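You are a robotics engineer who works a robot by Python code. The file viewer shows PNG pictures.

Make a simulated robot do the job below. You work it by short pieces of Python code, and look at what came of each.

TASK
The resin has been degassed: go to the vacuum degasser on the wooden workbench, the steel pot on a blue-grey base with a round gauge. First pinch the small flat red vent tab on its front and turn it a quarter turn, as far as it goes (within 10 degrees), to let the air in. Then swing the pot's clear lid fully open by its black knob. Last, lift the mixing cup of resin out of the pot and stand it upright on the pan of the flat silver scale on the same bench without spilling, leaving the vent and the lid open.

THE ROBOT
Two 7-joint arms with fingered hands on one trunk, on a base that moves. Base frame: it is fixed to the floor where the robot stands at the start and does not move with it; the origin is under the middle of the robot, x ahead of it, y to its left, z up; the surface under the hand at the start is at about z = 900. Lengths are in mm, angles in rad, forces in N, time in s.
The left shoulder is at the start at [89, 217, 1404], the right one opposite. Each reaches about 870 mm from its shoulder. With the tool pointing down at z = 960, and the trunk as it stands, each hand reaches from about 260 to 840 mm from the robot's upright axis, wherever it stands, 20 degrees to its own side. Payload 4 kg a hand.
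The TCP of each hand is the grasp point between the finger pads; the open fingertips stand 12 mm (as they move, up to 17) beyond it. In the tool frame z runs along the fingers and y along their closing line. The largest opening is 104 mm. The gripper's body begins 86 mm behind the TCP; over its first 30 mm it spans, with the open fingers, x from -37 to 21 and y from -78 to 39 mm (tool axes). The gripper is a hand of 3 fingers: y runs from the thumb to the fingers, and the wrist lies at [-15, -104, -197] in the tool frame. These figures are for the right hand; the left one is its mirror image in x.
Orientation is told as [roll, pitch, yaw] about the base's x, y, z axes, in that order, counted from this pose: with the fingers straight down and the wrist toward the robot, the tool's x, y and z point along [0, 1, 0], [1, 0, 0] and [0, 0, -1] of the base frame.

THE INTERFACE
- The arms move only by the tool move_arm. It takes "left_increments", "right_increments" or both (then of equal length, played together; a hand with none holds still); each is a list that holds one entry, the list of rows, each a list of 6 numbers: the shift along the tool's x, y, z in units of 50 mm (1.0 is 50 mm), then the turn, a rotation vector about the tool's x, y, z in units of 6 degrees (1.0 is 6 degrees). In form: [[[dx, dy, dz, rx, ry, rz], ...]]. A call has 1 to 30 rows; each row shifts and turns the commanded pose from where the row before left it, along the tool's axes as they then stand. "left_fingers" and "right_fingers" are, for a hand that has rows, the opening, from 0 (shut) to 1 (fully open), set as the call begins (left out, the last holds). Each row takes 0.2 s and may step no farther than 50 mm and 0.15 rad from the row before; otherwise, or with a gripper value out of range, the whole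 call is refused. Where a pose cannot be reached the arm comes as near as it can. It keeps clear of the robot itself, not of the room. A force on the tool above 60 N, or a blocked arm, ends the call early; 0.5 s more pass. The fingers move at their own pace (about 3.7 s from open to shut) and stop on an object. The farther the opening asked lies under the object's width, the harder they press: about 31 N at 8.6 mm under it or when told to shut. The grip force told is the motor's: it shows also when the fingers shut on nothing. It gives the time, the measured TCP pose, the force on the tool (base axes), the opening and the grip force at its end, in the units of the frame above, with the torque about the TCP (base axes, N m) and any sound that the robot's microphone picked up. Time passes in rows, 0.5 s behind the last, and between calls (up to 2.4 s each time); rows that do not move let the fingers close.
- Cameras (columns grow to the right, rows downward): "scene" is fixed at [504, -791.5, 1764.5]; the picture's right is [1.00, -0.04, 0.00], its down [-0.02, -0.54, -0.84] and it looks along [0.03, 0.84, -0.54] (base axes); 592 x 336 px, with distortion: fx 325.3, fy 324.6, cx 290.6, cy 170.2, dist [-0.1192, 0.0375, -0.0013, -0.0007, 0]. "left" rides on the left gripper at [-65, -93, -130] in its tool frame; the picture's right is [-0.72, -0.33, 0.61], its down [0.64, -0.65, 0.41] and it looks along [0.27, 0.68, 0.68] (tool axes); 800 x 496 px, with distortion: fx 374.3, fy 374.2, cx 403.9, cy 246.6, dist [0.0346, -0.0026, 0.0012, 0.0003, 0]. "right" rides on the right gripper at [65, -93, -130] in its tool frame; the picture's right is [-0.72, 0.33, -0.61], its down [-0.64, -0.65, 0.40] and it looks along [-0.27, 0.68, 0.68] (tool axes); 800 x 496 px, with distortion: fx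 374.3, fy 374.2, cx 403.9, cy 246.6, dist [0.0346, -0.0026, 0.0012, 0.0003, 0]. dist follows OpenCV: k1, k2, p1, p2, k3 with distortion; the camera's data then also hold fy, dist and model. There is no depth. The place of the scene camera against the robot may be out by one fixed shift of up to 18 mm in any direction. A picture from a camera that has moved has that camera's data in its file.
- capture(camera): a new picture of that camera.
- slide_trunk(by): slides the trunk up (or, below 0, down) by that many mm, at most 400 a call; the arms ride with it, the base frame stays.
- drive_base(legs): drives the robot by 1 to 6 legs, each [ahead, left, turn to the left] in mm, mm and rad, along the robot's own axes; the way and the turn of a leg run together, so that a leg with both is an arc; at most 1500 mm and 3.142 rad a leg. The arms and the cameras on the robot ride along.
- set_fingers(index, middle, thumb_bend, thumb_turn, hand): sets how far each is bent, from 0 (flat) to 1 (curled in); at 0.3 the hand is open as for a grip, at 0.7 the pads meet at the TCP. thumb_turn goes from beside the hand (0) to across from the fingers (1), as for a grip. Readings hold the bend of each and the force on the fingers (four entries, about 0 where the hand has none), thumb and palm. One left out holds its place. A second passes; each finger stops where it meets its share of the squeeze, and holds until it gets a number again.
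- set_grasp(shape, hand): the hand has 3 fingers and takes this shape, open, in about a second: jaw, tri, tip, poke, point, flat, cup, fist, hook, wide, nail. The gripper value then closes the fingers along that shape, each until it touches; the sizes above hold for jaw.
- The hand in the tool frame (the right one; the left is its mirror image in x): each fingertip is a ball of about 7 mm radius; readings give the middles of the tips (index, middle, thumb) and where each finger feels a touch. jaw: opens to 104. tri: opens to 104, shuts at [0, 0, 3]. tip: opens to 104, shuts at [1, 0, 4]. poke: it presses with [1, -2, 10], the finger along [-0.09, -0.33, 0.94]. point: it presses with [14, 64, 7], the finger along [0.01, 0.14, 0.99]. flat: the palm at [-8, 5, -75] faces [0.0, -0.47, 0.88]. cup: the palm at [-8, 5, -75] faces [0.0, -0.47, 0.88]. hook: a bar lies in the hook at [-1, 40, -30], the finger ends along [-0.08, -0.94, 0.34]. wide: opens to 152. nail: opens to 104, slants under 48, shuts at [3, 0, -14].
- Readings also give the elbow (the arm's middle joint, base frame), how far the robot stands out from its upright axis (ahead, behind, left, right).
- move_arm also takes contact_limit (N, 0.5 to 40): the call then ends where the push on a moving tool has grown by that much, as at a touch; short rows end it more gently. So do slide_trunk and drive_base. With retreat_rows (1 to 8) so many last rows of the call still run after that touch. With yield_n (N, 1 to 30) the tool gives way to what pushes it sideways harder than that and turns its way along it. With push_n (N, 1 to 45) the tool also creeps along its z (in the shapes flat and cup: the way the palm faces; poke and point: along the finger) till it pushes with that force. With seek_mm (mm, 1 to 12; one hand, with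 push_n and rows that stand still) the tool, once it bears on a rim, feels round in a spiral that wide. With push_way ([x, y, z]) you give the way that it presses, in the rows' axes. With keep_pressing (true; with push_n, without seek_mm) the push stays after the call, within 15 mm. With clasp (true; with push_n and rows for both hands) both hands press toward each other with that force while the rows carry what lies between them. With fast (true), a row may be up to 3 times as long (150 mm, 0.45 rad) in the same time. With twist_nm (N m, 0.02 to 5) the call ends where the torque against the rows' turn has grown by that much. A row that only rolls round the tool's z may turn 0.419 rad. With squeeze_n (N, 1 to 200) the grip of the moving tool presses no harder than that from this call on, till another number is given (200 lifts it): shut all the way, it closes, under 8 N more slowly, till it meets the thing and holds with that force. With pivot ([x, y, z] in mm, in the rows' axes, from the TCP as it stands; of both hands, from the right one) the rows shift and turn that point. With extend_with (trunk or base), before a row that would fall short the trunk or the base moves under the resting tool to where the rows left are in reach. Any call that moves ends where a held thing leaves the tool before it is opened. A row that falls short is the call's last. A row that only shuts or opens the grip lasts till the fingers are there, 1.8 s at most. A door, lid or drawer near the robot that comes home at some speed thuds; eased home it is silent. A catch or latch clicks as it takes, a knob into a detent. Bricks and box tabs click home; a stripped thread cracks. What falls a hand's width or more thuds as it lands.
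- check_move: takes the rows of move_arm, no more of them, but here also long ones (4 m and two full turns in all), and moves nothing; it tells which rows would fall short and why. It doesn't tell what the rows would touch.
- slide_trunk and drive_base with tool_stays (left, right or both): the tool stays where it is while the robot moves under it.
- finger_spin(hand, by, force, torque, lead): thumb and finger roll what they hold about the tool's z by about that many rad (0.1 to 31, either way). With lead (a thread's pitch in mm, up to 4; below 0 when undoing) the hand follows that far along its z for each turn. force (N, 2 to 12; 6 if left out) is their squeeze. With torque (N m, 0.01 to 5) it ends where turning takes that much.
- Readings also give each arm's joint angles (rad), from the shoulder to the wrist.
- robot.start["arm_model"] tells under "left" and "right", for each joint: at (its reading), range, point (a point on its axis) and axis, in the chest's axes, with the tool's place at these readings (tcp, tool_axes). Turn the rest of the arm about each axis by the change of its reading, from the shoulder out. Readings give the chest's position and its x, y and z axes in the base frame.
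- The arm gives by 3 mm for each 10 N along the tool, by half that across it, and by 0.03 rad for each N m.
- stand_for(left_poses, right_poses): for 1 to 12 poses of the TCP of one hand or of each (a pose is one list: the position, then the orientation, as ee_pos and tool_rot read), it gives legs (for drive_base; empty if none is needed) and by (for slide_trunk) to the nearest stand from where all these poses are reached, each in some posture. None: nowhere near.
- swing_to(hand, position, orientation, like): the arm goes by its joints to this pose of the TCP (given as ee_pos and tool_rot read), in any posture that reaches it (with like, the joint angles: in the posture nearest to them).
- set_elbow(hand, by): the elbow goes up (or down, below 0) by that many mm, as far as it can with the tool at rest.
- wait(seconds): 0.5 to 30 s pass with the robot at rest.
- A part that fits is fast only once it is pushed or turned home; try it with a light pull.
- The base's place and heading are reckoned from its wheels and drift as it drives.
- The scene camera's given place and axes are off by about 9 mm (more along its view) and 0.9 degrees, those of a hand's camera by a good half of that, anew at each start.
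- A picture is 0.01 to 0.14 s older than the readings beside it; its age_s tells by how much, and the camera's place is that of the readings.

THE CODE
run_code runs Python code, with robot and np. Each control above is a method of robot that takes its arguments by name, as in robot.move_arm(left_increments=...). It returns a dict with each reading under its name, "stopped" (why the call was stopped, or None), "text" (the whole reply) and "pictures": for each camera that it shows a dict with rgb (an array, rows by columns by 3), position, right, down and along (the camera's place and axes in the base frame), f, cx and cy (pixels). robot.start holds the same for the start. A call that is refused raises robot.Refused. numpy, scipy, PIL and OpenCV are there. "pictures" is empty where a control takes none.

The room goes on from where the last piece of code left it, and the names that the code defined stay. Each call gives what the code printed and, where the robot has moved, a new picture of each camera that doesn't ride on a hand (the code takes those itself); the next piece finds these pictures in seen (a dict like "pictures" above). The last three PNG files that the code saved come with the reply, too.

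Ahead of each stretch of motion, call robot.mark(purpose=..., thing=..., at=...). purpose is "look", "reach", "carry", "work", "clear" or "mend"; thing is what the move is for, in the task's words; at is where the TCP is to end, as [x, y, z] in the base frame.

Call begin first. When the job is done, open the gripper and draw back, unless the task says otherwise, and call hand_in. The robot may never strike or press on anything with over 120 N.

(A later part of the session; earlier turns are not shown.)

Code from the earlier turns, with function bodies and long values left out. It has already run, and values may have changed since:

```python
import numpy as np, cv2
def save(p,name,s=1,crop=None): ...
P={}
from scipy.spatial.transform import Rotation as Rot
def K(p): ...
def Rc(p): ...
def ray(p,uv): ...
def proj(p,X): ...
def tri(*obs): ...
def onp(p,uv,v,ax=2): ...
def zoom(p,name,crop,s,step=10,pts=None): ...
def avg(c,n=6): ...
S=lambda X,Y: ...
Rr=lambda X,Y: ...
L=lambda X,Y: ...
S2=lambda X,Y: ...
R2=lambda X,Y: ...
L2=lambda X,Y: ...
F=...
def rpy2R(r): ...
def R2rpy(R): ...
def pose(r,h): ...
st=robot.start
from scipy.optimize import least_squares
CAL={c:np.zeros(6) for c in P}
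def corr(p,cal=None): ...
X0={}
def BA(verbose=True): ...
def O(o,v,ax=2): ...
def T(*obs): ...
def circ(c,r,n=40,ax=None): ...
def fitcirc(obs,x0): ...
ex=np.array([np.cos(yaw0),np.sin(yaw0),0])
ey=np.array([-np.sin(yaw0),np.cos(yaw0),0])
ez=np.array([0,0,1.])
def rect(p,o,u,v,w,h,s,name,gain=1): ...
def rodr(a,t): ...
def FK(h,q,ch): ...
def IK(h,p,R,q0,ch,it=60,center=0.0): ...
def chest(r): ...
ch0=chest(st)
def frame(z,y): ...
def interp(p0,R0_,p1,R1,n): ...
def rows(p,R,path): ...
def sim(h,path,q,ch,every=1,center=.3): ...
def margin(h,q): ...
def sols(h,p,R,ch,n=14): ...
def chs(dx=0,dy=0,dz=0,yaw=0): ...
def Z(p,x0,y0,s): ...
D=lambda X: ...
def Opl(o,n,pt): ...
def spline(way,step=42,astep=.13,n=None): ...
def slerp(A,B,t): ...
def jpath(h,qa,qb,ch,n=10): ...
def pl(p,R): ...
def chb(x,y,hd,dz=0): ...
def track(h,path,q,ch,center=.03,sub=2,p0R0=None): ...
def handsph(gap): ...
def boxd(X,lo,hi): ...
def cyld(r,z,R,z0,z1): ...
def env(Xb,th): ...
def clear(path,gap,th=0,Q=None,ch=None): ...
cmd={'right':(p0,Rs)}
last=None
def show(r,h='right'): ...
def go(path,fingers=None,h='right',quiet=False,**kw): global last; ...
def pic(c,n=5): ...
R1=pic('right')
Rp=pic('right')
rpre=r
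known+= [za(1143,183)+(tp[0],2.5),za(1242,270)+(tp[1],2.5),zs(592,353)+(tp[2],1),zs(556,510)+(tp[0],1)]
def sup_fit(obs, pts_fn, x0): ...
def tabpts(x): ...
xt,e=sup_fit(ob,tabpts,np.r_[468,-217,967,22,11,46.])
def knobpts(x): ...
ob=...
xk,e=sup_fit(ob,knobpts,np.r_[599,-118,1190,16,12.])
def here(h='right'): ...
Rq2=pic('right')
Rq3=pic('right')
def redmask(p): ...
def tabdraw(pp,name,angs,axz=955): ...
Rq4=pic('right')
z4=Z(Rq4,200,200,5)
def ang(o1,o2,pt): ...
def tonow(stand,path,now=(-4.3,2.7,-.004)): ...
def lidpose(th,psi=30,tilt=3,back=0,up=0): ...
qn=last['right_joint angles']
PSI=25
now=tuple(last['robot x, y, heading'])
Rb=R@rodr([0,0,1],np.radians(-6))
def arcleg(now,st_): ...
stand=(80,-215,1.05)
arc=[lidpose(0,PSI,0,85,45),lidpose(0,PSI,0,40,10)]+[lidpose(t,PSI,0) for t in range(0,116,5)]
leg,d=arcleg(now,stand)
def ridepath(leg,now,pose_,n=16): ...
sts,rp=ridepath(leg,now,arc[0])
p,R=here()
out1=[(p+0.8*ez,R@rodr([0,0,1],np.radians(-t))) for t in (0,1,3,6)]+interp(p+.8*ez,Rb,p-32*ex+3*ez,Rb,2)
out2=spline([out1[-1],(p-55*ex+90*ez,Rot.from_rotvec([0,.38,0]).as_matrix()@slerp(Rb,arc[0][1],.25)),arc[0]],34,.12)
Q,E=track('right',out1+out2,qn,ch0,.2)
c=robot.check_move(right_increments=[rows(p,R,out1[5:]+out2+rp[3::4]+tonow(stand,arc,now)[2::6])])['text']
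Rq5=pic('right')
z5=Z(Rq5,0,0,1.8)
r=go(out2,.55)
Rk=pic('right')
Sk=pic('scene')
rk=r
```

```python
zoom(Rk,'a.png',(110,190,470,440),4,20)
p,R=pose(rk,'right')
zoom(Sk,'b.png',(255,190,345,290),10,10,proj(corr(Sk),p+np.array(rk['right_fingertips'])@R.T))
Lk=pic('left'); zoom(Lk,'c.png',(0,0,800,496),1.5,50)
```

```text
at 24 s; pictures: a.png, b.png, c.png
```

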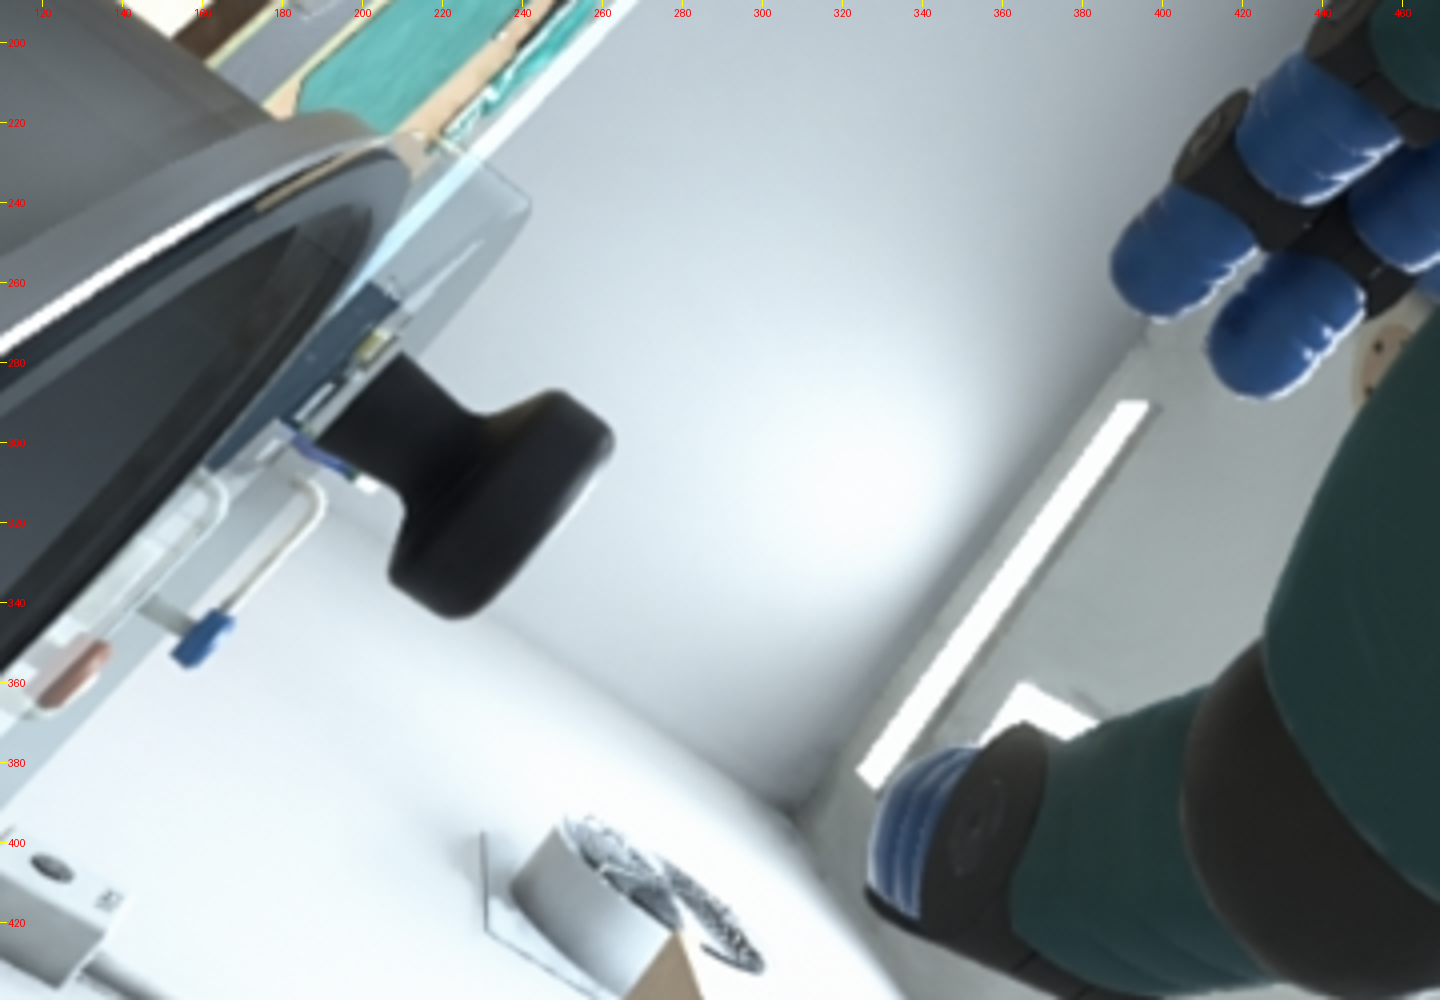

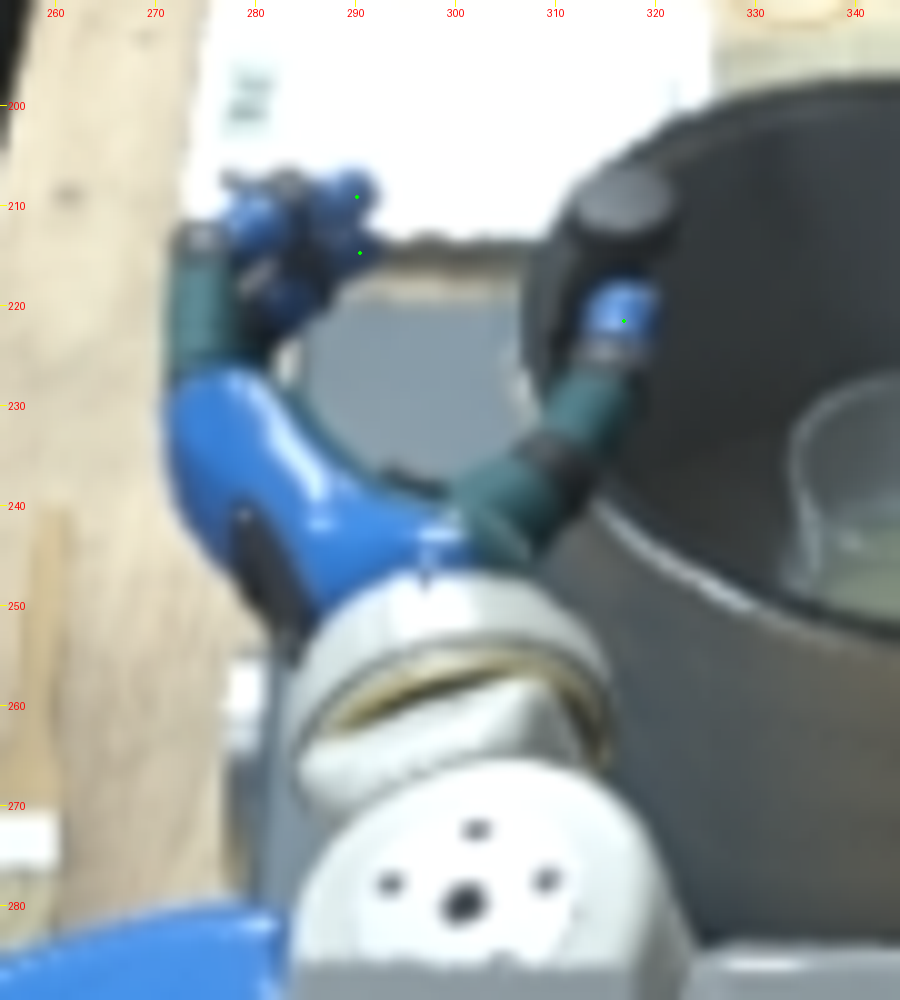

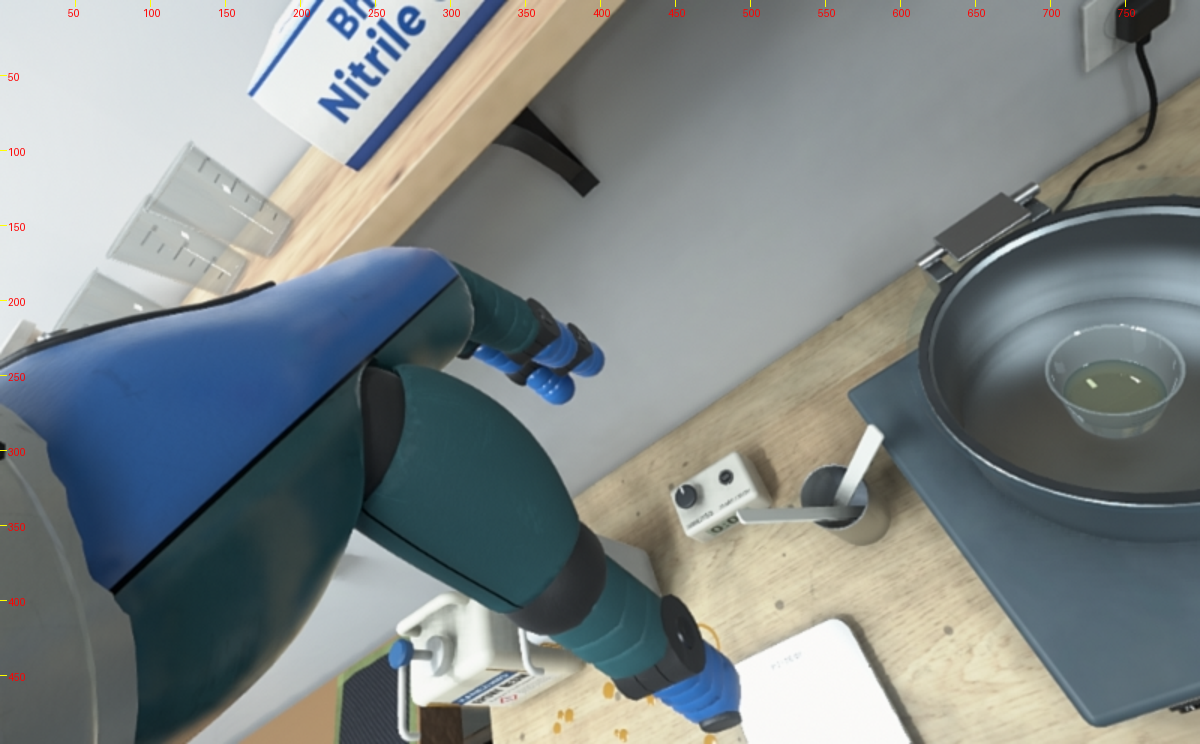

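```python
zkk=Z(Rk,110,190,4); zkf=Z(Rk,0,0,1.8); zsk=Z(Sk,255,190,10); z3=Z(Rq3,200,200,5); z3f=Z(Rq3,0,0,1.8); z4f=Z(Rq4,0,0,1.8)
F['knobc']=[(R1,tuple(proj(corr(R1),xk[:3])[0])),(P['right'],tuple(proj(corr(P['right']),xk[:3])[0])),zkk(504,506)]
F['panelTR']+=[z3(69,880),z4f(417,793),z5(366,761),Z(Rq2,200,200,5)(690,55)];F['panelBR']+=[z3(646,138),z4(511,190),z5(521,463)]
F['knot4']+=[z3f(135,322),z5(38,391)]
F['knot5']=[R2(294,664),z3f(683,117),z4f(593,108),z5(564,211)][:0] or [R2(294,664),z5(172,76)]
F['knot6']=[z3f(683,117),z4f(593,108),z5(564,211),R2(204,654)]
F.pop('knot5')
F['baseFL'].append(zkf(250,172))
tp=p+np.array(rk['right_fingertips'])@R.T
known+=[zkk(1163,268)+(tp[0],2.5),zkk(1258,346)+(tp[1],2.5),zsk(350,193)+(tp[1],1),zsk(353,248)+(tp[0],1),zsk(627,310)+(tp[2],1)]
BA()
ob2=ob+[zkk(555,390),zkk(590,408),zkk(615,440),zkk(545,540),zkk(455,620),zkk(420,604),zkk(388,572)]
xk,e=sup_fit(ob2,knobpts,xk);print(xk,e)
xk1,e=sup_fit(ob2[-7:],lambda x:knobpts(np.r_[x[:3],16,x[3]]),np.r_[xk[:3],12]);print(xk1,e)
for o in [zkk(400,352),zkk(315,443),zkk(530,205)]:
    a,d=ray(corr(o[0]),o[1]); t=((xk[:2]-a[:2])@d[:2])/(d[:2]@d[:2]); X=a+d*t; print('stem foot',X)
print([ (proj(corr(a),c)[0]-b).round(1) for a,b,c,_ in known])
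```

```text
42.91046816214344
scene [-2.9  6.6  7.5] [0.07 0.33 0.69]
left [-1.6 -2.7 -6.1] [ 0.31 -0.09 -0.42]
right [ 2.9  3.4 10. ] [ 0.08  0.47 -0.2 ]
pinL [ 827.   -90.7 1161.3] [0.5, 0.5, 0.9, 0.9]
pinR [ 817.9 -190.6 1160.6] [0.4, 0.3, 0.0, 0.8]
plateBL [ 834.7 -113.  1168.9] [0.2, 0.4, 0.1]
plateBR [ 828.8 -170.7 1169. ] [0.2, 0.1, 0.3, 0.8]
plateFR [ 797.8 -168.4 1168.7] [0.3, 0.9, 0.2, 0.3]
plateFL [ 802.9 -110.4 1168.4] [0.6, 0.8, 0.4]
knob [ 600.  -119.3 1195.6] [0.4, 0.5, 0.1]
cuprim [ 688.9 -129.1 1098.1] [0.4, 1.2, 0.4]
tabtop [ 469.6 -217.9  988.4] [0.2, 0.3]
baseFR [ 488.3 -275.6 1010.4] [0.2, 0.3]
baseFL [ 520.7   54.3 1010.5] [0.5, 0.3, 0.7]
timerknob [896.3 277.1 966.5] [0.5, 0.5, 1.6]
timerbtn [889.9 215.  954.1] [0.3, 0.5, 0.9]
stick [ 778.   192.6 1069.3] [0.3, 0.4, 0.4]
stick2 [ 769.2   27.3 1073.1] [1.0, 1.0]
knot [ 445.4 -176.9  896.9] [0.4, 0.3]
knot2 [630.3 109.2 896.7] [0.6, 0.5]
brush [ 429.4 -135.8  900.7] [0.2, 0.2]
baseBR [ 817.  -306.7 1010.5] [0.0]
baseBL [ 849.1   23.7 1010.5] [0.0]
plugA [ 961.7 -414.8 1069.3] [0.5, 0.4, 0.3]
panelTR [ 484.6 -269.5 1003.4] [0.3, 1.1, 0.6, 4.5, 1.9, 0.9]
panelBR [ 484.7 -269.2  918.4] [0.6, 1.5, 0.4, 1.1, 1.2]
plugB [ 953.5 -531.8 1068.5] [0.4, 0.5]
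sockATL [ 984.2 -375.4 1109.4] [0.2, 0.3]
sockABL [ 983.5 -375.2 1025.9] [0.1, 0.2]
sockBBL [ 971.7 -490.7 1026.5] [0.2, 0.2]
brkR [ 983.2 -435.9 1328.6] [0.0, 0.1, 0.6, 0.6]
brkL [1029.6   68.9 1329. ] [0.4, 0.4]
brkL2 [1030.5   92.  1329.1] [0.4, 0.4]
knot4 [ 634.2 -430.7  896.7] [0.3, 0.4, 0.2, 1.0, 0.4]
cordend [ 747.1 -593.8  927.2] [0.7, 0.5]
knobc [ 601.3 -119.8 1189.5] [1.2, 1.0, 1.2]
knot6 [ 410.7 -292.6  899.6] [0.5, 1.9, 1.0, 1.6]
[ 600.711 -120.253 1190.048   15.662   13.359] [-0.3  0.9  1.5  0.3  0.8 -0.1 -0.2 -0.9 -0.9  0.3 -0.1 -0.4 -0.3  0.1 -0.1  1.5  1.2 -1.3 -3.8 -1.6 -0.1  1.5]
[ 600.531 -119.302 1188.728   12.234] [-0.2  0.1  0.   0.  -0.1 -0.1  0.2]
stem foot [ 592.913 -119.445 1165.603]
stem foot [ 607.561 -121.419 1165.73 ]
stem foot [ 567.844 -120.512 1164.926]
[array([ 0.1, -0.7]), array([ 0.7, -0.3]), array([-0. , -0.6]), array([-0.9,  0. ]), array([ 2.2, -4.2]), array([ 0.9, -5.1]), array([ 4.8, -9.2]), array([0.2, 1. ]), array([0.2, 0.5]), array([ 1.2, -1.4]), array([-2.2, -6.2]), array([-3. , -4.4]), array([-0.2, -0.2]), array([0.3, 0.3]), array([4.5, 1.3]), array([6.7, 3.3]), array([0.7, 0.3]), array([0.7, 0.3]), array([-0.4,  1. ])]
at 24 s; pictures: none, as the robot has not moved
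```

```python
for nm,pp,rr in [('start',P['right'],st),('pre',Rp,rpre),('k',Rk,rk)]:
    p_,R_=pose(rr,'right'); print(nm,(R_.T@(pp['position']-p_)).round(1),(R_.T@Rc(pp)).round(3).ravel(),(pp['position']-p_-R_@[65,-93,-130]).round(1))
    print('   FK',(FK('right',rr['right_joint angles'],chest(rr))[0]-p_).round(1))
```

```text
start [  64.   -95.2 -127.8] [-0.718 -0.642 -0.269  0.327 -0.652  0.684 -0.615  0.403  0.678] [-2.2 -1.  -2.2]
   FK [-5.2  0.9  0.6]
pre [  62.7  -94.8 -129.9] [-0.718 -0.642 -0.268  0.327 -0.651  0.685 -0.614  0.404  0.678] [ 0.3  1.8 -2.3]
   FK [-2.   1.7  2.1]
k [  67.2  -92.7 -127.2] [-0.719 -0.64  -0.27   0.325 -0.653  0.683 -0.614  0.404  0.678] [ 1.1  2.5 -2.2]
   FK [-2.9  1.3  2.9]
at 24 s; pictures: none, as the robot has not moved
```

```python
def camtcp(pp,rr,h='right'):
    R_=pose(rr,h)[1]; return np.array(pp['position'])-R_@[65 if h=='right' else -65,-93,-130],R_
offs=[(P['right'],st,'right',[0,1,4,5,6]),(P['left'],st,'left',[2,3,7,8,9]),(Rp,rpre,'right',[10,11,12,13]),(Rk,rk,'right',[14,15,16,17,18])]
known0=list(known)
for pp,rr,h,ids in offs:
    dd=camtcp(pp,rr,h)[0]-pose(rr,h)[0]; print(h,dd)
    for i in ids: a,b,c,s=known0[i]; known[i]=(a,b,c+dd,s)
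BA(False); print({c:(CAL[c][:3].round(1),np.degrees(CAL[c][3:]).round(2)) for c in CAL})
print([tuple((proj(corr(a),c)[0]-b).round(1).tolist()) for a,b,c,_ in known])
for k in ['pinL','pinR','knobc','cuprim','knot2','baseFL','baseFR']: print(k,X0[k])
xk1,e=sup_fit(ob2[-7:],lambda x:knobpts(np.r_[x[:3],16,x[3]]),np.r_[xk[:3],12]);print(xk1,e)
pc_,R_=camtcp(Rk,rk); print('knob in tool',R_.T@(xk1[:3]-pc_))
```

```text
right [-2.2   -1.026 -2.237]
left [ 0.146  1.427 -1.11 ]
right [ 0.31   1.807 -2.256]
right [ 1.146  2.522 -2.23 ]
{'scene': (array([-5.7,  9.1,  8.7]), array([0.19, 0.49, 0.58])), 'left': (array([-1.9, -1.3, -5.8]), array([ 0.44, -0.07, -0.43])), 'right': (array([ 2.3,  4. , 10.8]), array([ 0.13,  0.49, -0.15]))}
[(-0.3, -0.2), (0.1, 0.0), (0.3, -0.6), (-0.7, 0.1), (0.6, 0.4), (-0.5, -0.6), (2.0, -0.1), (-0.1, 1.7), (-0.0, 1.2), (0.2, -2.0), (0.8, -1.5), (0.1, 0.3), (-0.3, -0.2), (0.2, 0.2), (-0.9, -0.9), (1.3, 1.1), (1.2, 0.1), (1.2, 0.1), (0.2, 0.7)]
pinL [ 826.93   -90.721 1161.258]
pinR [ 817.651 -190.466 1160.533]
knobc [ 601.442 -119.811 1189.456]
cuprim [ 688.953 -128.954 1097.854]
knot2 [630.812 109.18  896.853]
baseFL [ 521.024   54.649 1010.754]
baseFR [ 488.615 -275.49  1010.534]
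[ 600.982 -118.27  1188.846   12.24 ] [-0.2  0.1  0.   0.1 -0.1 -0.1  0.2]
knob in tool [43.081  0.107 87.201]
at 24 s; pictures: none, as the robot has not moved
```

```python
stand=(78,-215,1.06); now=tuple(last['robot x, y, heading'])
leg,d=arcleg(now,stand); leg=[float(v) for v in leg]; print(leg)
r=robot.drive_base(legs=[leg],tool_stays='right'); last=r; show(r); print(r['left_ee_pos'])
Rd=pic('right'); Sd=pic('scene'); rd=r
zoom(Rd,'a.png',(0,0,800,496),1.8,50,proj(corr(Rd),np.array([xk1[:3]]+[X0[k] for k in ['pinR','pinL','baseFL']])))
```

```text
[-40.46873655748877, -240.71102366612118, 1.064]
stopped None t 32.8
  ee_pos [554.8, -186.5, 1236.2]
  tool_rot [-1.568, 0.004, 2.624]
  contact_force [-0.7, 0.8, -0.2]
  torque [0.0, -0.02, 0.01]
  finger_gap 55.4
  gripper_force 0.1
  finger forces [0.0, 0.0, 0.0, 0.1, 0.0, 0.0]
  fingertips [[6.4, 34.8, 3.8], [-11.3, 35.3, 3.5], [-0.5, -36.5, 2.8]]
  joint angles [-0.902, 0.258, 0.963, 2.332, 2.405, -1.272, -2.859]
  elbow [253.4, -524.0, 1186.1]
  base [82.4, -214.1, 1.071] chest [83.5, -214.8, 1375.3] out [681.0, 338.0, 425.0, 560.0]
[284.4, 362.3, 1495.0]
at 33 s; pictures: scene, a.png
```

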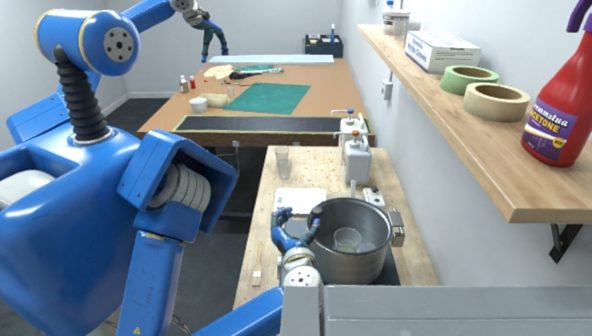

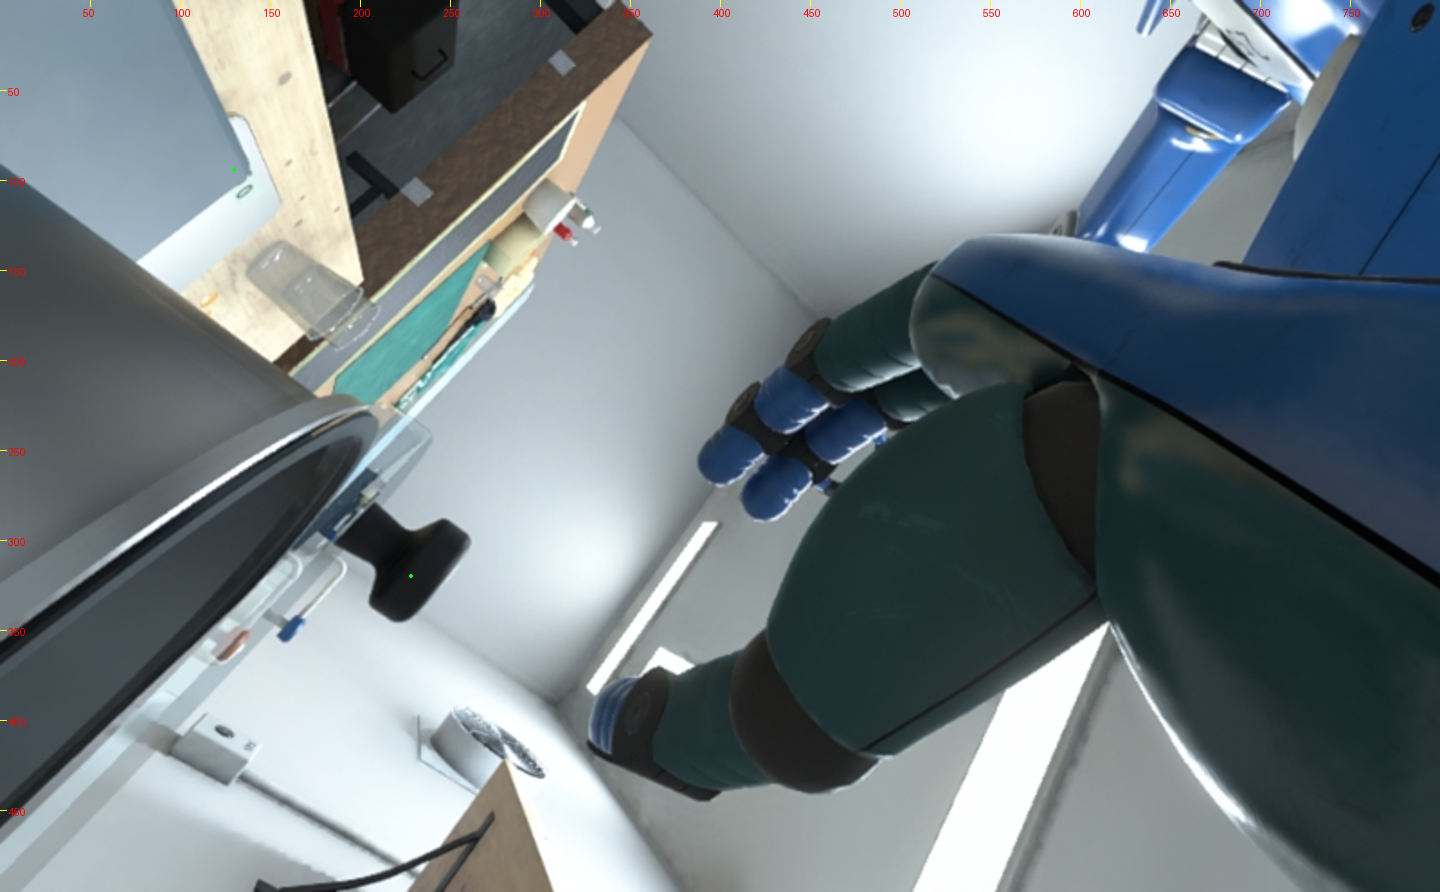

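```python
def g8(p): return cv2.cvtColor(p['rgb'],cv2.COLOR_RGB2GRAY)
def match(pa,pb,uv,w=12,s=8,guess=None):
    a=cv2.getRectSubPix(g8(pa),(2*w+1,2*w+1),tuple(map(float,uv))); gu=uv if guess is None else guess
    b=cv2.getRectSubPix(g8(pb),(2*(w+s)+1,2*(w+s)+1),tuple(map(float,gu)))
    a=cv2.resize(a,None,fx=5,fy=5,interpolation=cv2.INTER_CUBIC);b=cv2.resize(b,None,fx=5,fy=5,interpolation=cv2.INTER_CUBIC)
    m=cv2.matchTemplate(b,a,cv2.TM_CCOEFF_NORMED);_,v,_,l=cv2.minMaxLoc(m); return np.array(gu)+np.array(l)/5-s,v
ms=[]
kd=np.linalg.norm(xk1[:3]-corr(Rk)['position'])
for o,dist in [(zkf(710,524),3500),(zkf(592,690),3500),(zkf(490,745),2300),(zkf(560,63),1700),(zkf(415,191),1600),(zkf(648,35),1800),(zkf(222,735),1100),(zkf(290,628),950),(zkf(285,77),560),(zkk(590,415),kd),(zkk(420,600),kd),(zkf(245,190),600)]:
    a,d=ray(corr(Rk),o[1]); uv,v=match(Rk,Rd,o[1]); ms.append((a+d*dist,uv)); print((uv-o[1]).round(1),round(v,2),end='; ')
k0=np.array([601.2,-119.0,1188.9])
def W(X,x): return (np.array(X)-k0)@rodr(ez,x[3]).T+k0+x[:3]
s=least_squares(lambda x:np.concatenate([proj(corr(Rd),W(X,x))[0]-uv for X,uv in ms]),np.zeros(4),x_scale=[1,1,1,.005]); drift=s.x; print(); print(drift,s.fun.round(1))
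print(camtcp(Rd,rd)[0],camtcp(Rk,rk)[0],W(camtcp(Rk,rk)[0],drift))
print([match(Sk,Sd,uv,5,4)[0]-uv for uv in [(289.5,209),(317,220.5),(301,280)]])
zoom(Rd,'a.png',(110,190,470,440),4,20,proj(corr(Rd),knobpts(np.r_[W(k0,drift),16,12.2])[::7]))
```

```text
[ 1.  -0.2] 1.0; [ 1.4 -0.8] 0.99; [ 1.2 -0.6] 0.98; [ 0.2 -0.4] 1.0; [0.6 0. ] 0.99; [ 0.4 -0.6] 1.0; [ 1.8 -0.2] 1.0; [1. 0.] 0.99; [-0.4  0.4] 0.99; [-2.2  1. ] 1.0; [-2.2  1.2] 1.0; [-0.2  0.6] 0.99; 
[-1.967  8.168  1.557  0.014] [-0.1 -0.4 -0.4  0.1 -0.2 -0.2  0.2 -0.  -0.1 -0.2 -0.  -0.  -0.6 -0.4 -0.2 -0.3 -0.1  0.2  0.2  0.2  0.1  0.   0.  -0.1]
[ 554.07  -186.628 1234.464] [ 556.746 -193.278 1232.17 ] [ 555.859 -185.745 1233.727]
[array([-0.2,  0. ]), array([-0.6,  0.4]), array([-0.6, -0.2])]
at 33 s; pictures: a.png
```

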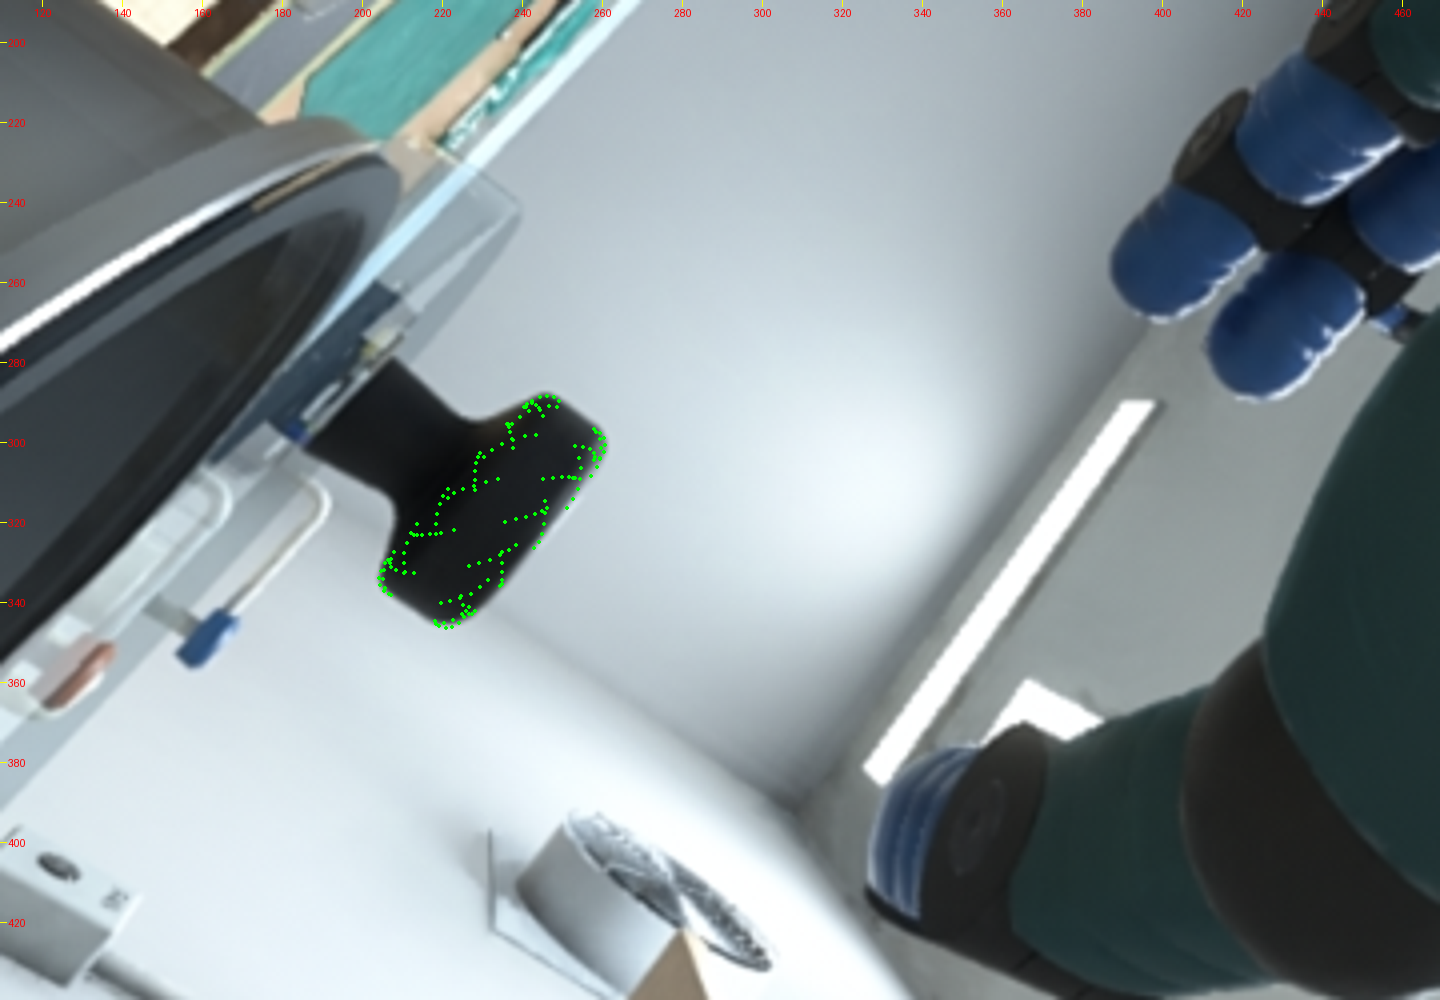

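```python
H_old=(X0['pinL']+X0['pinR'])/2; ex_old,ey_old=ex.copy(),ey.copy()
Qd=rodr(ez,drift[3]); H=W(H_old,drift); ex=Qd@ex_old; ey=Qd@ey_old; kn=W(k0,drift)
KA=-(kn-H)@ex; KN=kn[2]-H[2]; H=H+((kn-H)@ey)*ey; print(H,KA,KN)
def new(p):
    q=corr(p); q['position']=W(q['position'],drift)
    for k in ['right','down','along']: q[k]=Qd@q[k]
    return q
def lidpose(th,psi=25,tilt=0,back=0,up=0):
    ps,tl=np.radians([psi,tilt]); z=(np.cos(ps)*ey+np.sin(ps)*ex)*np.cos(tl)-np.sin(tl)*ez; y=-np.cos(ps)*ex+np.sin(ps)*ey
    R=frame(z,y); p=-KA*ex+(KN-2+up)*ez-(2.5+back)*R[:,2]; Q=rodr(ey,np.radians(th)); return H+Q@p,Q@R
pc_,R=camtcp(Rd,rd); p,R=here(); bias=p-pc_; print('bias',bias)
app=spline([(pc_,R),lidpose(0,back=42,up=9),lidpose(0)],12,.1)
ths=list(range(5,116,5)); arc=[lidpose(t) for t in ths]; chn=chest(last)
for cen in [0,.05,.2]:
    Q,E=track('right',app+arc,last['right_joint angles'],chn,cen); n=len(app); print(cen,E.max())
    for i in [-1,3,7,11,15,19,21,22]: print('  ',(i+1)*5,Q[n+i+1].round(2),D(FK('right',Q[n+i+1],chn)[2][3]))
    print(clear(arc[:-1],32,ths,Q[n:],chn))
print(clear(app,55,0,Q,chn))
print(robot.check_move(right_increments=[rows(pc_,R,app[1::2]+app[-1:]+arc)])['text'])
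```

```text
[ 820.664 -128.591 1162.452] 222.1415514730123 28.00464092877246
bias [0.73  0.128 1.736]
0 0.006189545873288818
   0 [-0.69  0.36  0.74  2.2   2.2  -1.14 -2.86] [-473.6 -402.3 1144.4]
   20 [-0.69  0.55  0.87  2.22  2.39 -1.01 -2.41] [-421.3 -419.7 1175.2]
   40 [-0.68  0.77  0.96  2.09  2.57 -0.92 -2.05] [-361.6 -423.4 1215.9]
   60 [-0.65  0.98  0.98  1.85  2.73 -0.9  -1.77] [-308.8 -411.7 1258.7]
   80 [-0.54  1.16  0.89  1.51  2.82 -0.96 -1.51] [-263.2 -380.8 1289.8]
   100 [-0.27  1.28  0.68  1.09  2.82 -1.09 -1.24] [-221.9 -326.3 1304.8]
   110 [-0.06  1.34  0.5   0.82  2.82 -1.2  -1.13] [-202.2 -288.6 1314.6]
   115 [ 0.1   1.35  0.37  0.65  2.81 -1.27 -1.08] [-191.9 -262.9 1321.3]
{'bench': (179, 0), 'base': (104, 0), 'pot': (29, 0), 'wall': (20, 21), 'shelf': (51, 15), 'cab': (-23, 10), 'brk': (18, 21), 'lid': (6, 21), 'knob': (-1, 21)}
0.05 5.284575971409186e-06
   0 [-0.62  0.29  0.8   2.21  2.13 -1.22 -2.8 ] [-482.6 -379.6 1124.5]
   20 [-0.59  0.46  0.92  2.23  2.27 -1.11 -2.3 ] [-428.2 -390.7 1143.8]
   40 [-0.53  0.67  1.01  2.1   2.38 -1.03 -1.88] [-363.5 -389.9 1174.1]
   60 [-0.45  0.87  1.02  1.85  2.46 -1.01 -1.55] [-306.7 -376.1 1209.7]
   80 [-0.34  1.04  0.95  1.52  2.52 -1.04 -1.31] [-260.4 -349.3 1243.7]
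   100 [-0.14  1.19  0.79  1.1   2.56 -1.15 -1.11] [-220.8 -306.2 1275.6]
   110 [ 0.03  1.25  0.65  0.83  2.56 -1.24 -1.03] [-201.9 -273.6 1293.3]
   115 [ 0.16  1.28  0.57  0.65  2.54 -1.31 -1.01] [-191.9 -251.3 1305.4]
{'bench': (157, 0), 'base': (104, 0), 'pot': (29, 0), 'wall': (20, 21), 'shelf': (51, 15), 'cab': (10, 10), 'brk': (18, 21), 'lid': (6, 21), 'knob': (-1, 21)}
0.2 4.040934495426436e-06
   0 [-0.51  0.18  0.89  2.21  2.03 -1.36 -2.72] [-493. -340. 1098.]
   20 [-0.44  0.35  1.    2.23  2.14 -1.26 -2.18] [-433.6 -346.4 1109.7]
   40 [-0.34  0.56  1.08  2.11  2.19 -1.2  -1.72] [-362.8 -338.2 1132.6]
   60 [-0.22  0.75  1.09  1.86  2.2  -1.18 -1.36] [-301.9 -319.  1164.4]
   80 [-0.09  0.91  1.06  1.53  2.19 -1.22 -1.11] [-254.9 -292.4 1199.7]
   100 [ 0.09  1.05  0.97  1.11  2.16 -1.3  -0.95] [-217.3 -258.6 1240.1]
   110 [ 0.21  1.12  0.91  0.84  2.13 -1.37 -0.91] [-199.8 -237.1 1267.4]
   115 [ 0.3   1.17  0.87  0.66  2.11 -1.41 -0.91] [-190.6 -223.9 1286.9]
{'bench': (129, 0), 'base': (104, 0), 'pot': (29, 0), 'wall': (20, 21), 'shelf': (51, 15), 'cab': (62, 9), 'brk': (18, 21), 'lid': (6, 21), 'knob': (-1, 21)}
{'bench': (128, 8), 'base': (86, 8), 'pot': (23, 8), 'wall': (343, 8), 'shelf': (295, 0), 'cab': (77, 0), 'brk': (331, 0), 'lid': (6, 8), 'knob': (10, 8)}
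every row is in reach
right fingertips at the last pose, as now bent (base frame): [[947.0, -125.0, 1386.0], [963.0, -126.0, 1380.0], [923.0, -154.0, 1325.0]]
at 33 s; pictures: scene
```

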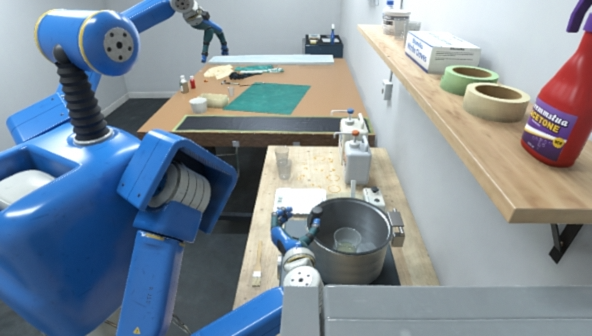

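```python
robot.mark(purpose='reach',thing="lid's black knob",at=[float(v) for v in lidpose(0)[0]])
r=robot.set_elbow(hand='right',by=-60); last=r; show(r)
Re=pic('right',1); pc_,R=camtcp(Re,r); print(pc_)
cmd['right']=(pc_,R)
app=spline([(pc_,R),lidpose(0,back=42,up=10),lidpose(0,up=.5)],13,.1)
r=go(app)
Rg1=pic('right'); Sg1=pic('scene'); rg1=r; pc_,R=camtcp(Rg1,r); print('true',pc_,pc_-lidpose(0)[0],'knob in tool',R.T@(kn-pc_))
zoom(Rg1,'a.png',(220,190,520,440),4,20,np.vstack([proj(corr(Rg1),knobpts(np.r_[kn,16,12.2])[::7]),proj(corr(Rg1),pc_+np.array(r['right_fingertips'])@R.T)]))
zoom(Sg1,'b.png',(270,180,370,280),9,10)
```

```text
stopped None t 33.8
  ee_pos [555.1, -186.8, 1235.9]
  tool_rot [-1.567, 0.004, 2.624]
  contact_force [1.2, 0.2, -0.4]
  torque [0.01, 0.02, 0.0]
  finger_gap 55.4
  gripper_force 0.0
  finger forces [0.1, 0.0, 0.1, 0.0, 0.1, 0.1]
  fingertips [[6.4, 34.8, 3.8], [-11.3, 35.3, 3.5], [-0.5, -36.5, 2.8]]
  joint angles [-0.672, 0.113, 1.121, 2.339, 2.26, -1.477, -2.662]
  elbow [255.8, -460.9, 1126.0]
  base [82.4, -214.1, 1.07] chest [85.0, -213.1, 1376.5] out [681.0, 338.0, 425.0, 563.0]
[ 554.203 -186.972 1234.133]
stopped None t 35.9
  ee_pos [598.7, -112.8, 1190.9]
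  tool_rot [-1.568, 0.002, 2.623]
  contact_force [-0.2, -0.3, 0.1]
  torque [-0.03, 0.01, 0.02]
  finger_gap 55.4
  gripper_force 0.1
  finger forces [0.0, 0.0, 0.1, 0.0, 0.0, 0.1]
  fingertips [[6.4, 34.8, 3.8], [-11.3, 35.3, 3.5], [-0.5, -36.5, 2.8]]
  joint angles [-0.487, 0.155, 0.92, 2.225, 2.018, -1.395, -2.693]
  elbow [299.6, -420.4, 1093.1]
  right joints allow a turn about the tool's z of [1.222, -0.698]
  base [82.4, -214.0, 1.071] chest [84.9, -213.5, 1376.4] out [680.0, 338.0, 425.0, 566.0]
  err [0.7 0.2 1.9] [-0.2 -0.  -0.1]
true [ 599.041 -113.375 1188.25 ] [ 1.042 -0.369 -0.207] knob in tool [-2.216  1.089  2.298]
at 36 s; pictures: scene, a.png, b.png
```

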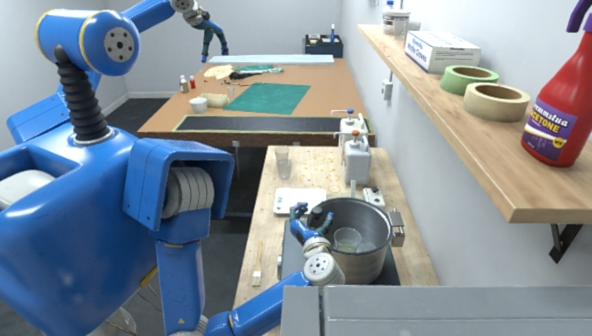

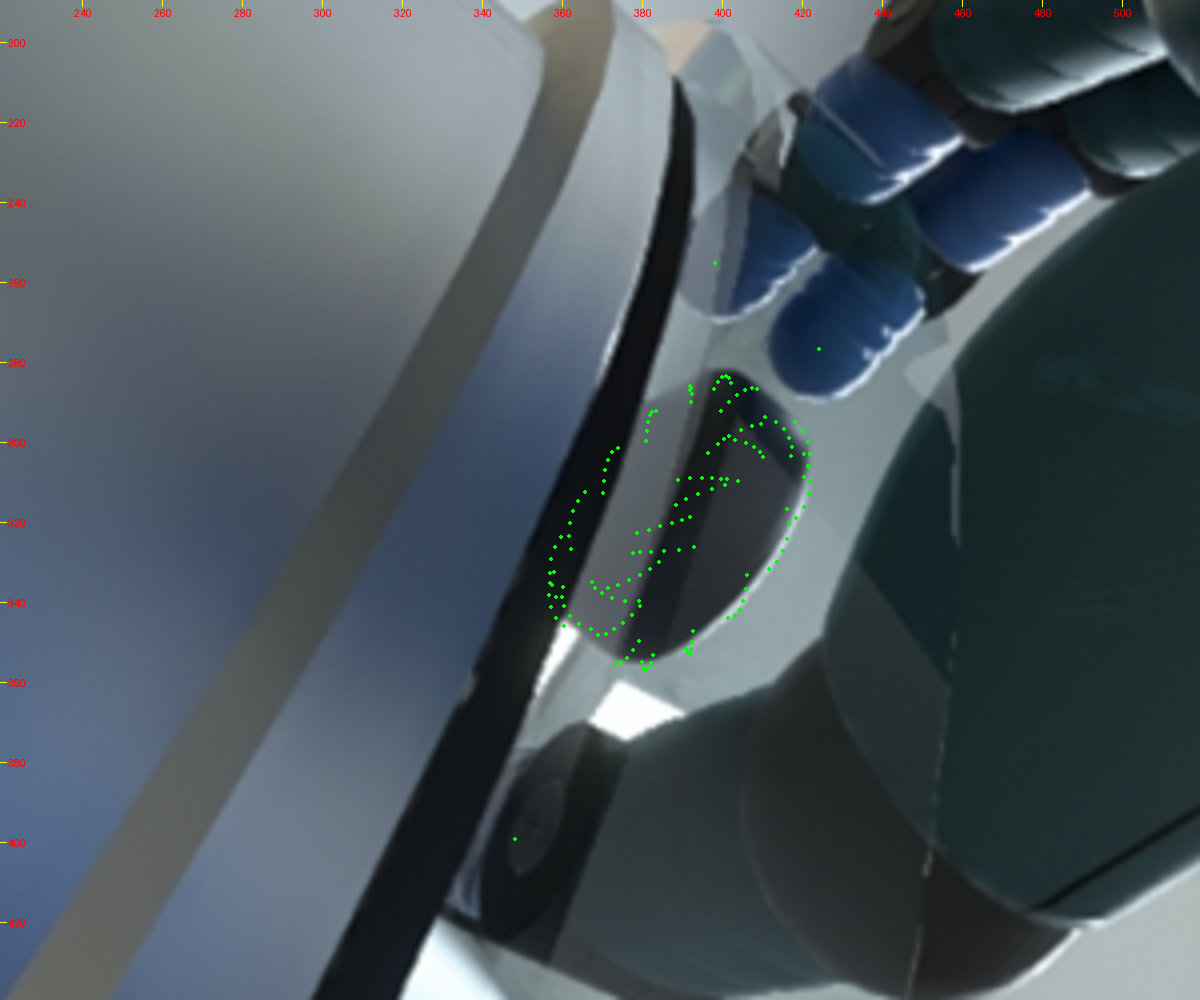

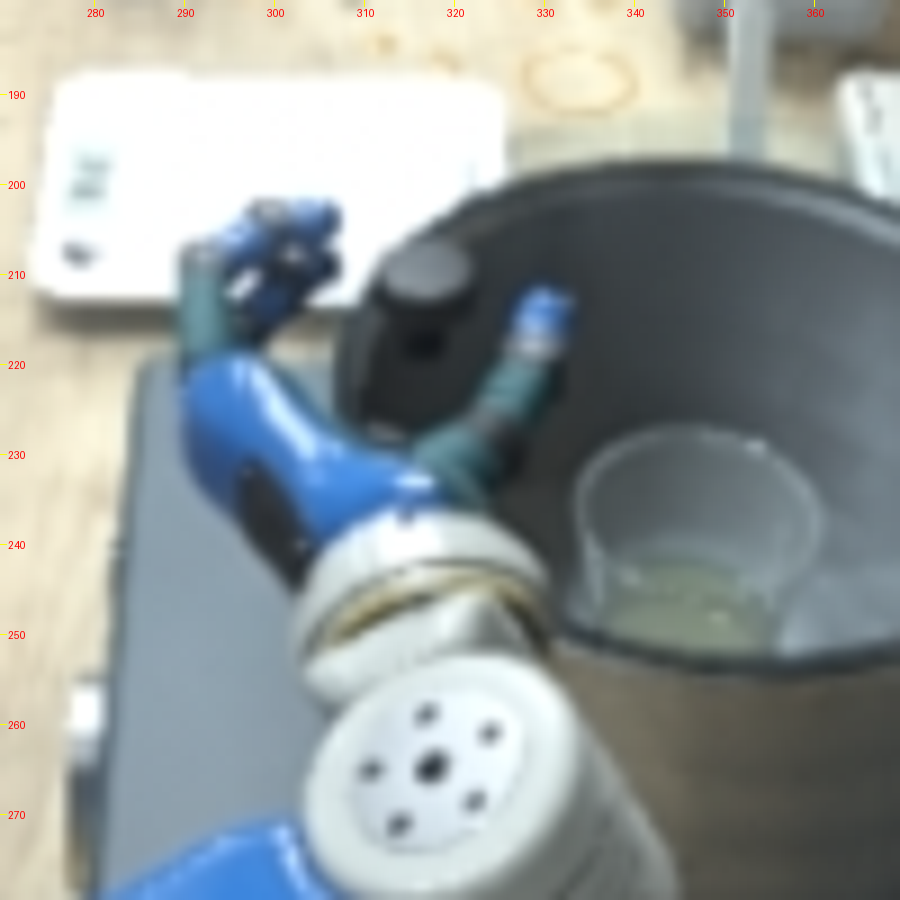

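```python
cmd['right']=(pc_,R)
robot.mark(purpose='work',thing="pot's clear lid, by its black knob",at=[float(v) for v in lidpose(105)[0]])
r=go([(pc_+1.3*R[:,1],R)]*8,0.0,squeeze_n=26)
Rg2=pic('right'); rg2=r; pc_,R=camtcp(Rg2,r); print('knob in tool',R.T@(kn-pc_))
zoom(Rg2,'a.png',(220,190,520,440),4,20); zoom(pic('scene'),'b.png',(270,180,370,280),9,10)
```

```text
stopped None t 38.0
  ee_pos [598.9, -112.9, 1190.8]
  tool_rot [-1.574, -0.001, 2.624]
  contact_force [3.5, -1.6, 1.1]
  torque [0.01, 0.01, -0.07]
  finger_gap 22.0
  gripper_force 26.3
  finger forces [11.4, 6.8, 0.0, 0.1, 20.7, 0.0]
  fingertips [[5.7, 19.1, 3.7], [-10.3, 17.1, 4.0], [-1.2, -19.1, 3.6]]
  joint angles [-0.485, 0.15, 0.92, 2.225, 2.018, -1.395, -2.697]
  elbow [299.6, -417.9, 1092.9]
  left_mean force [-0.11, -0.02, 0.09]
  right_mean force [0.46, -0.28, 0.46]
  right_touch [[3.8, 15.9, 2.7], [-6.5, 14.4, 4.5], [-0.2, -14.2, 2.9]]
  right joints allow a turn about the tool's z of [1.222, -0.698]
  base [82.4, -214.1, 1.07] chest [85.2, -214.4, 1375.6] out [680.0, 338.0, 424.0, 566.0]
  err [ 1.  -0.2  2.6] [ 0.4 -0.   0.1]
knob in tool [-1.541  0.799  1.962]
at 38 s; pictures: scene, a.png, b.png
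```

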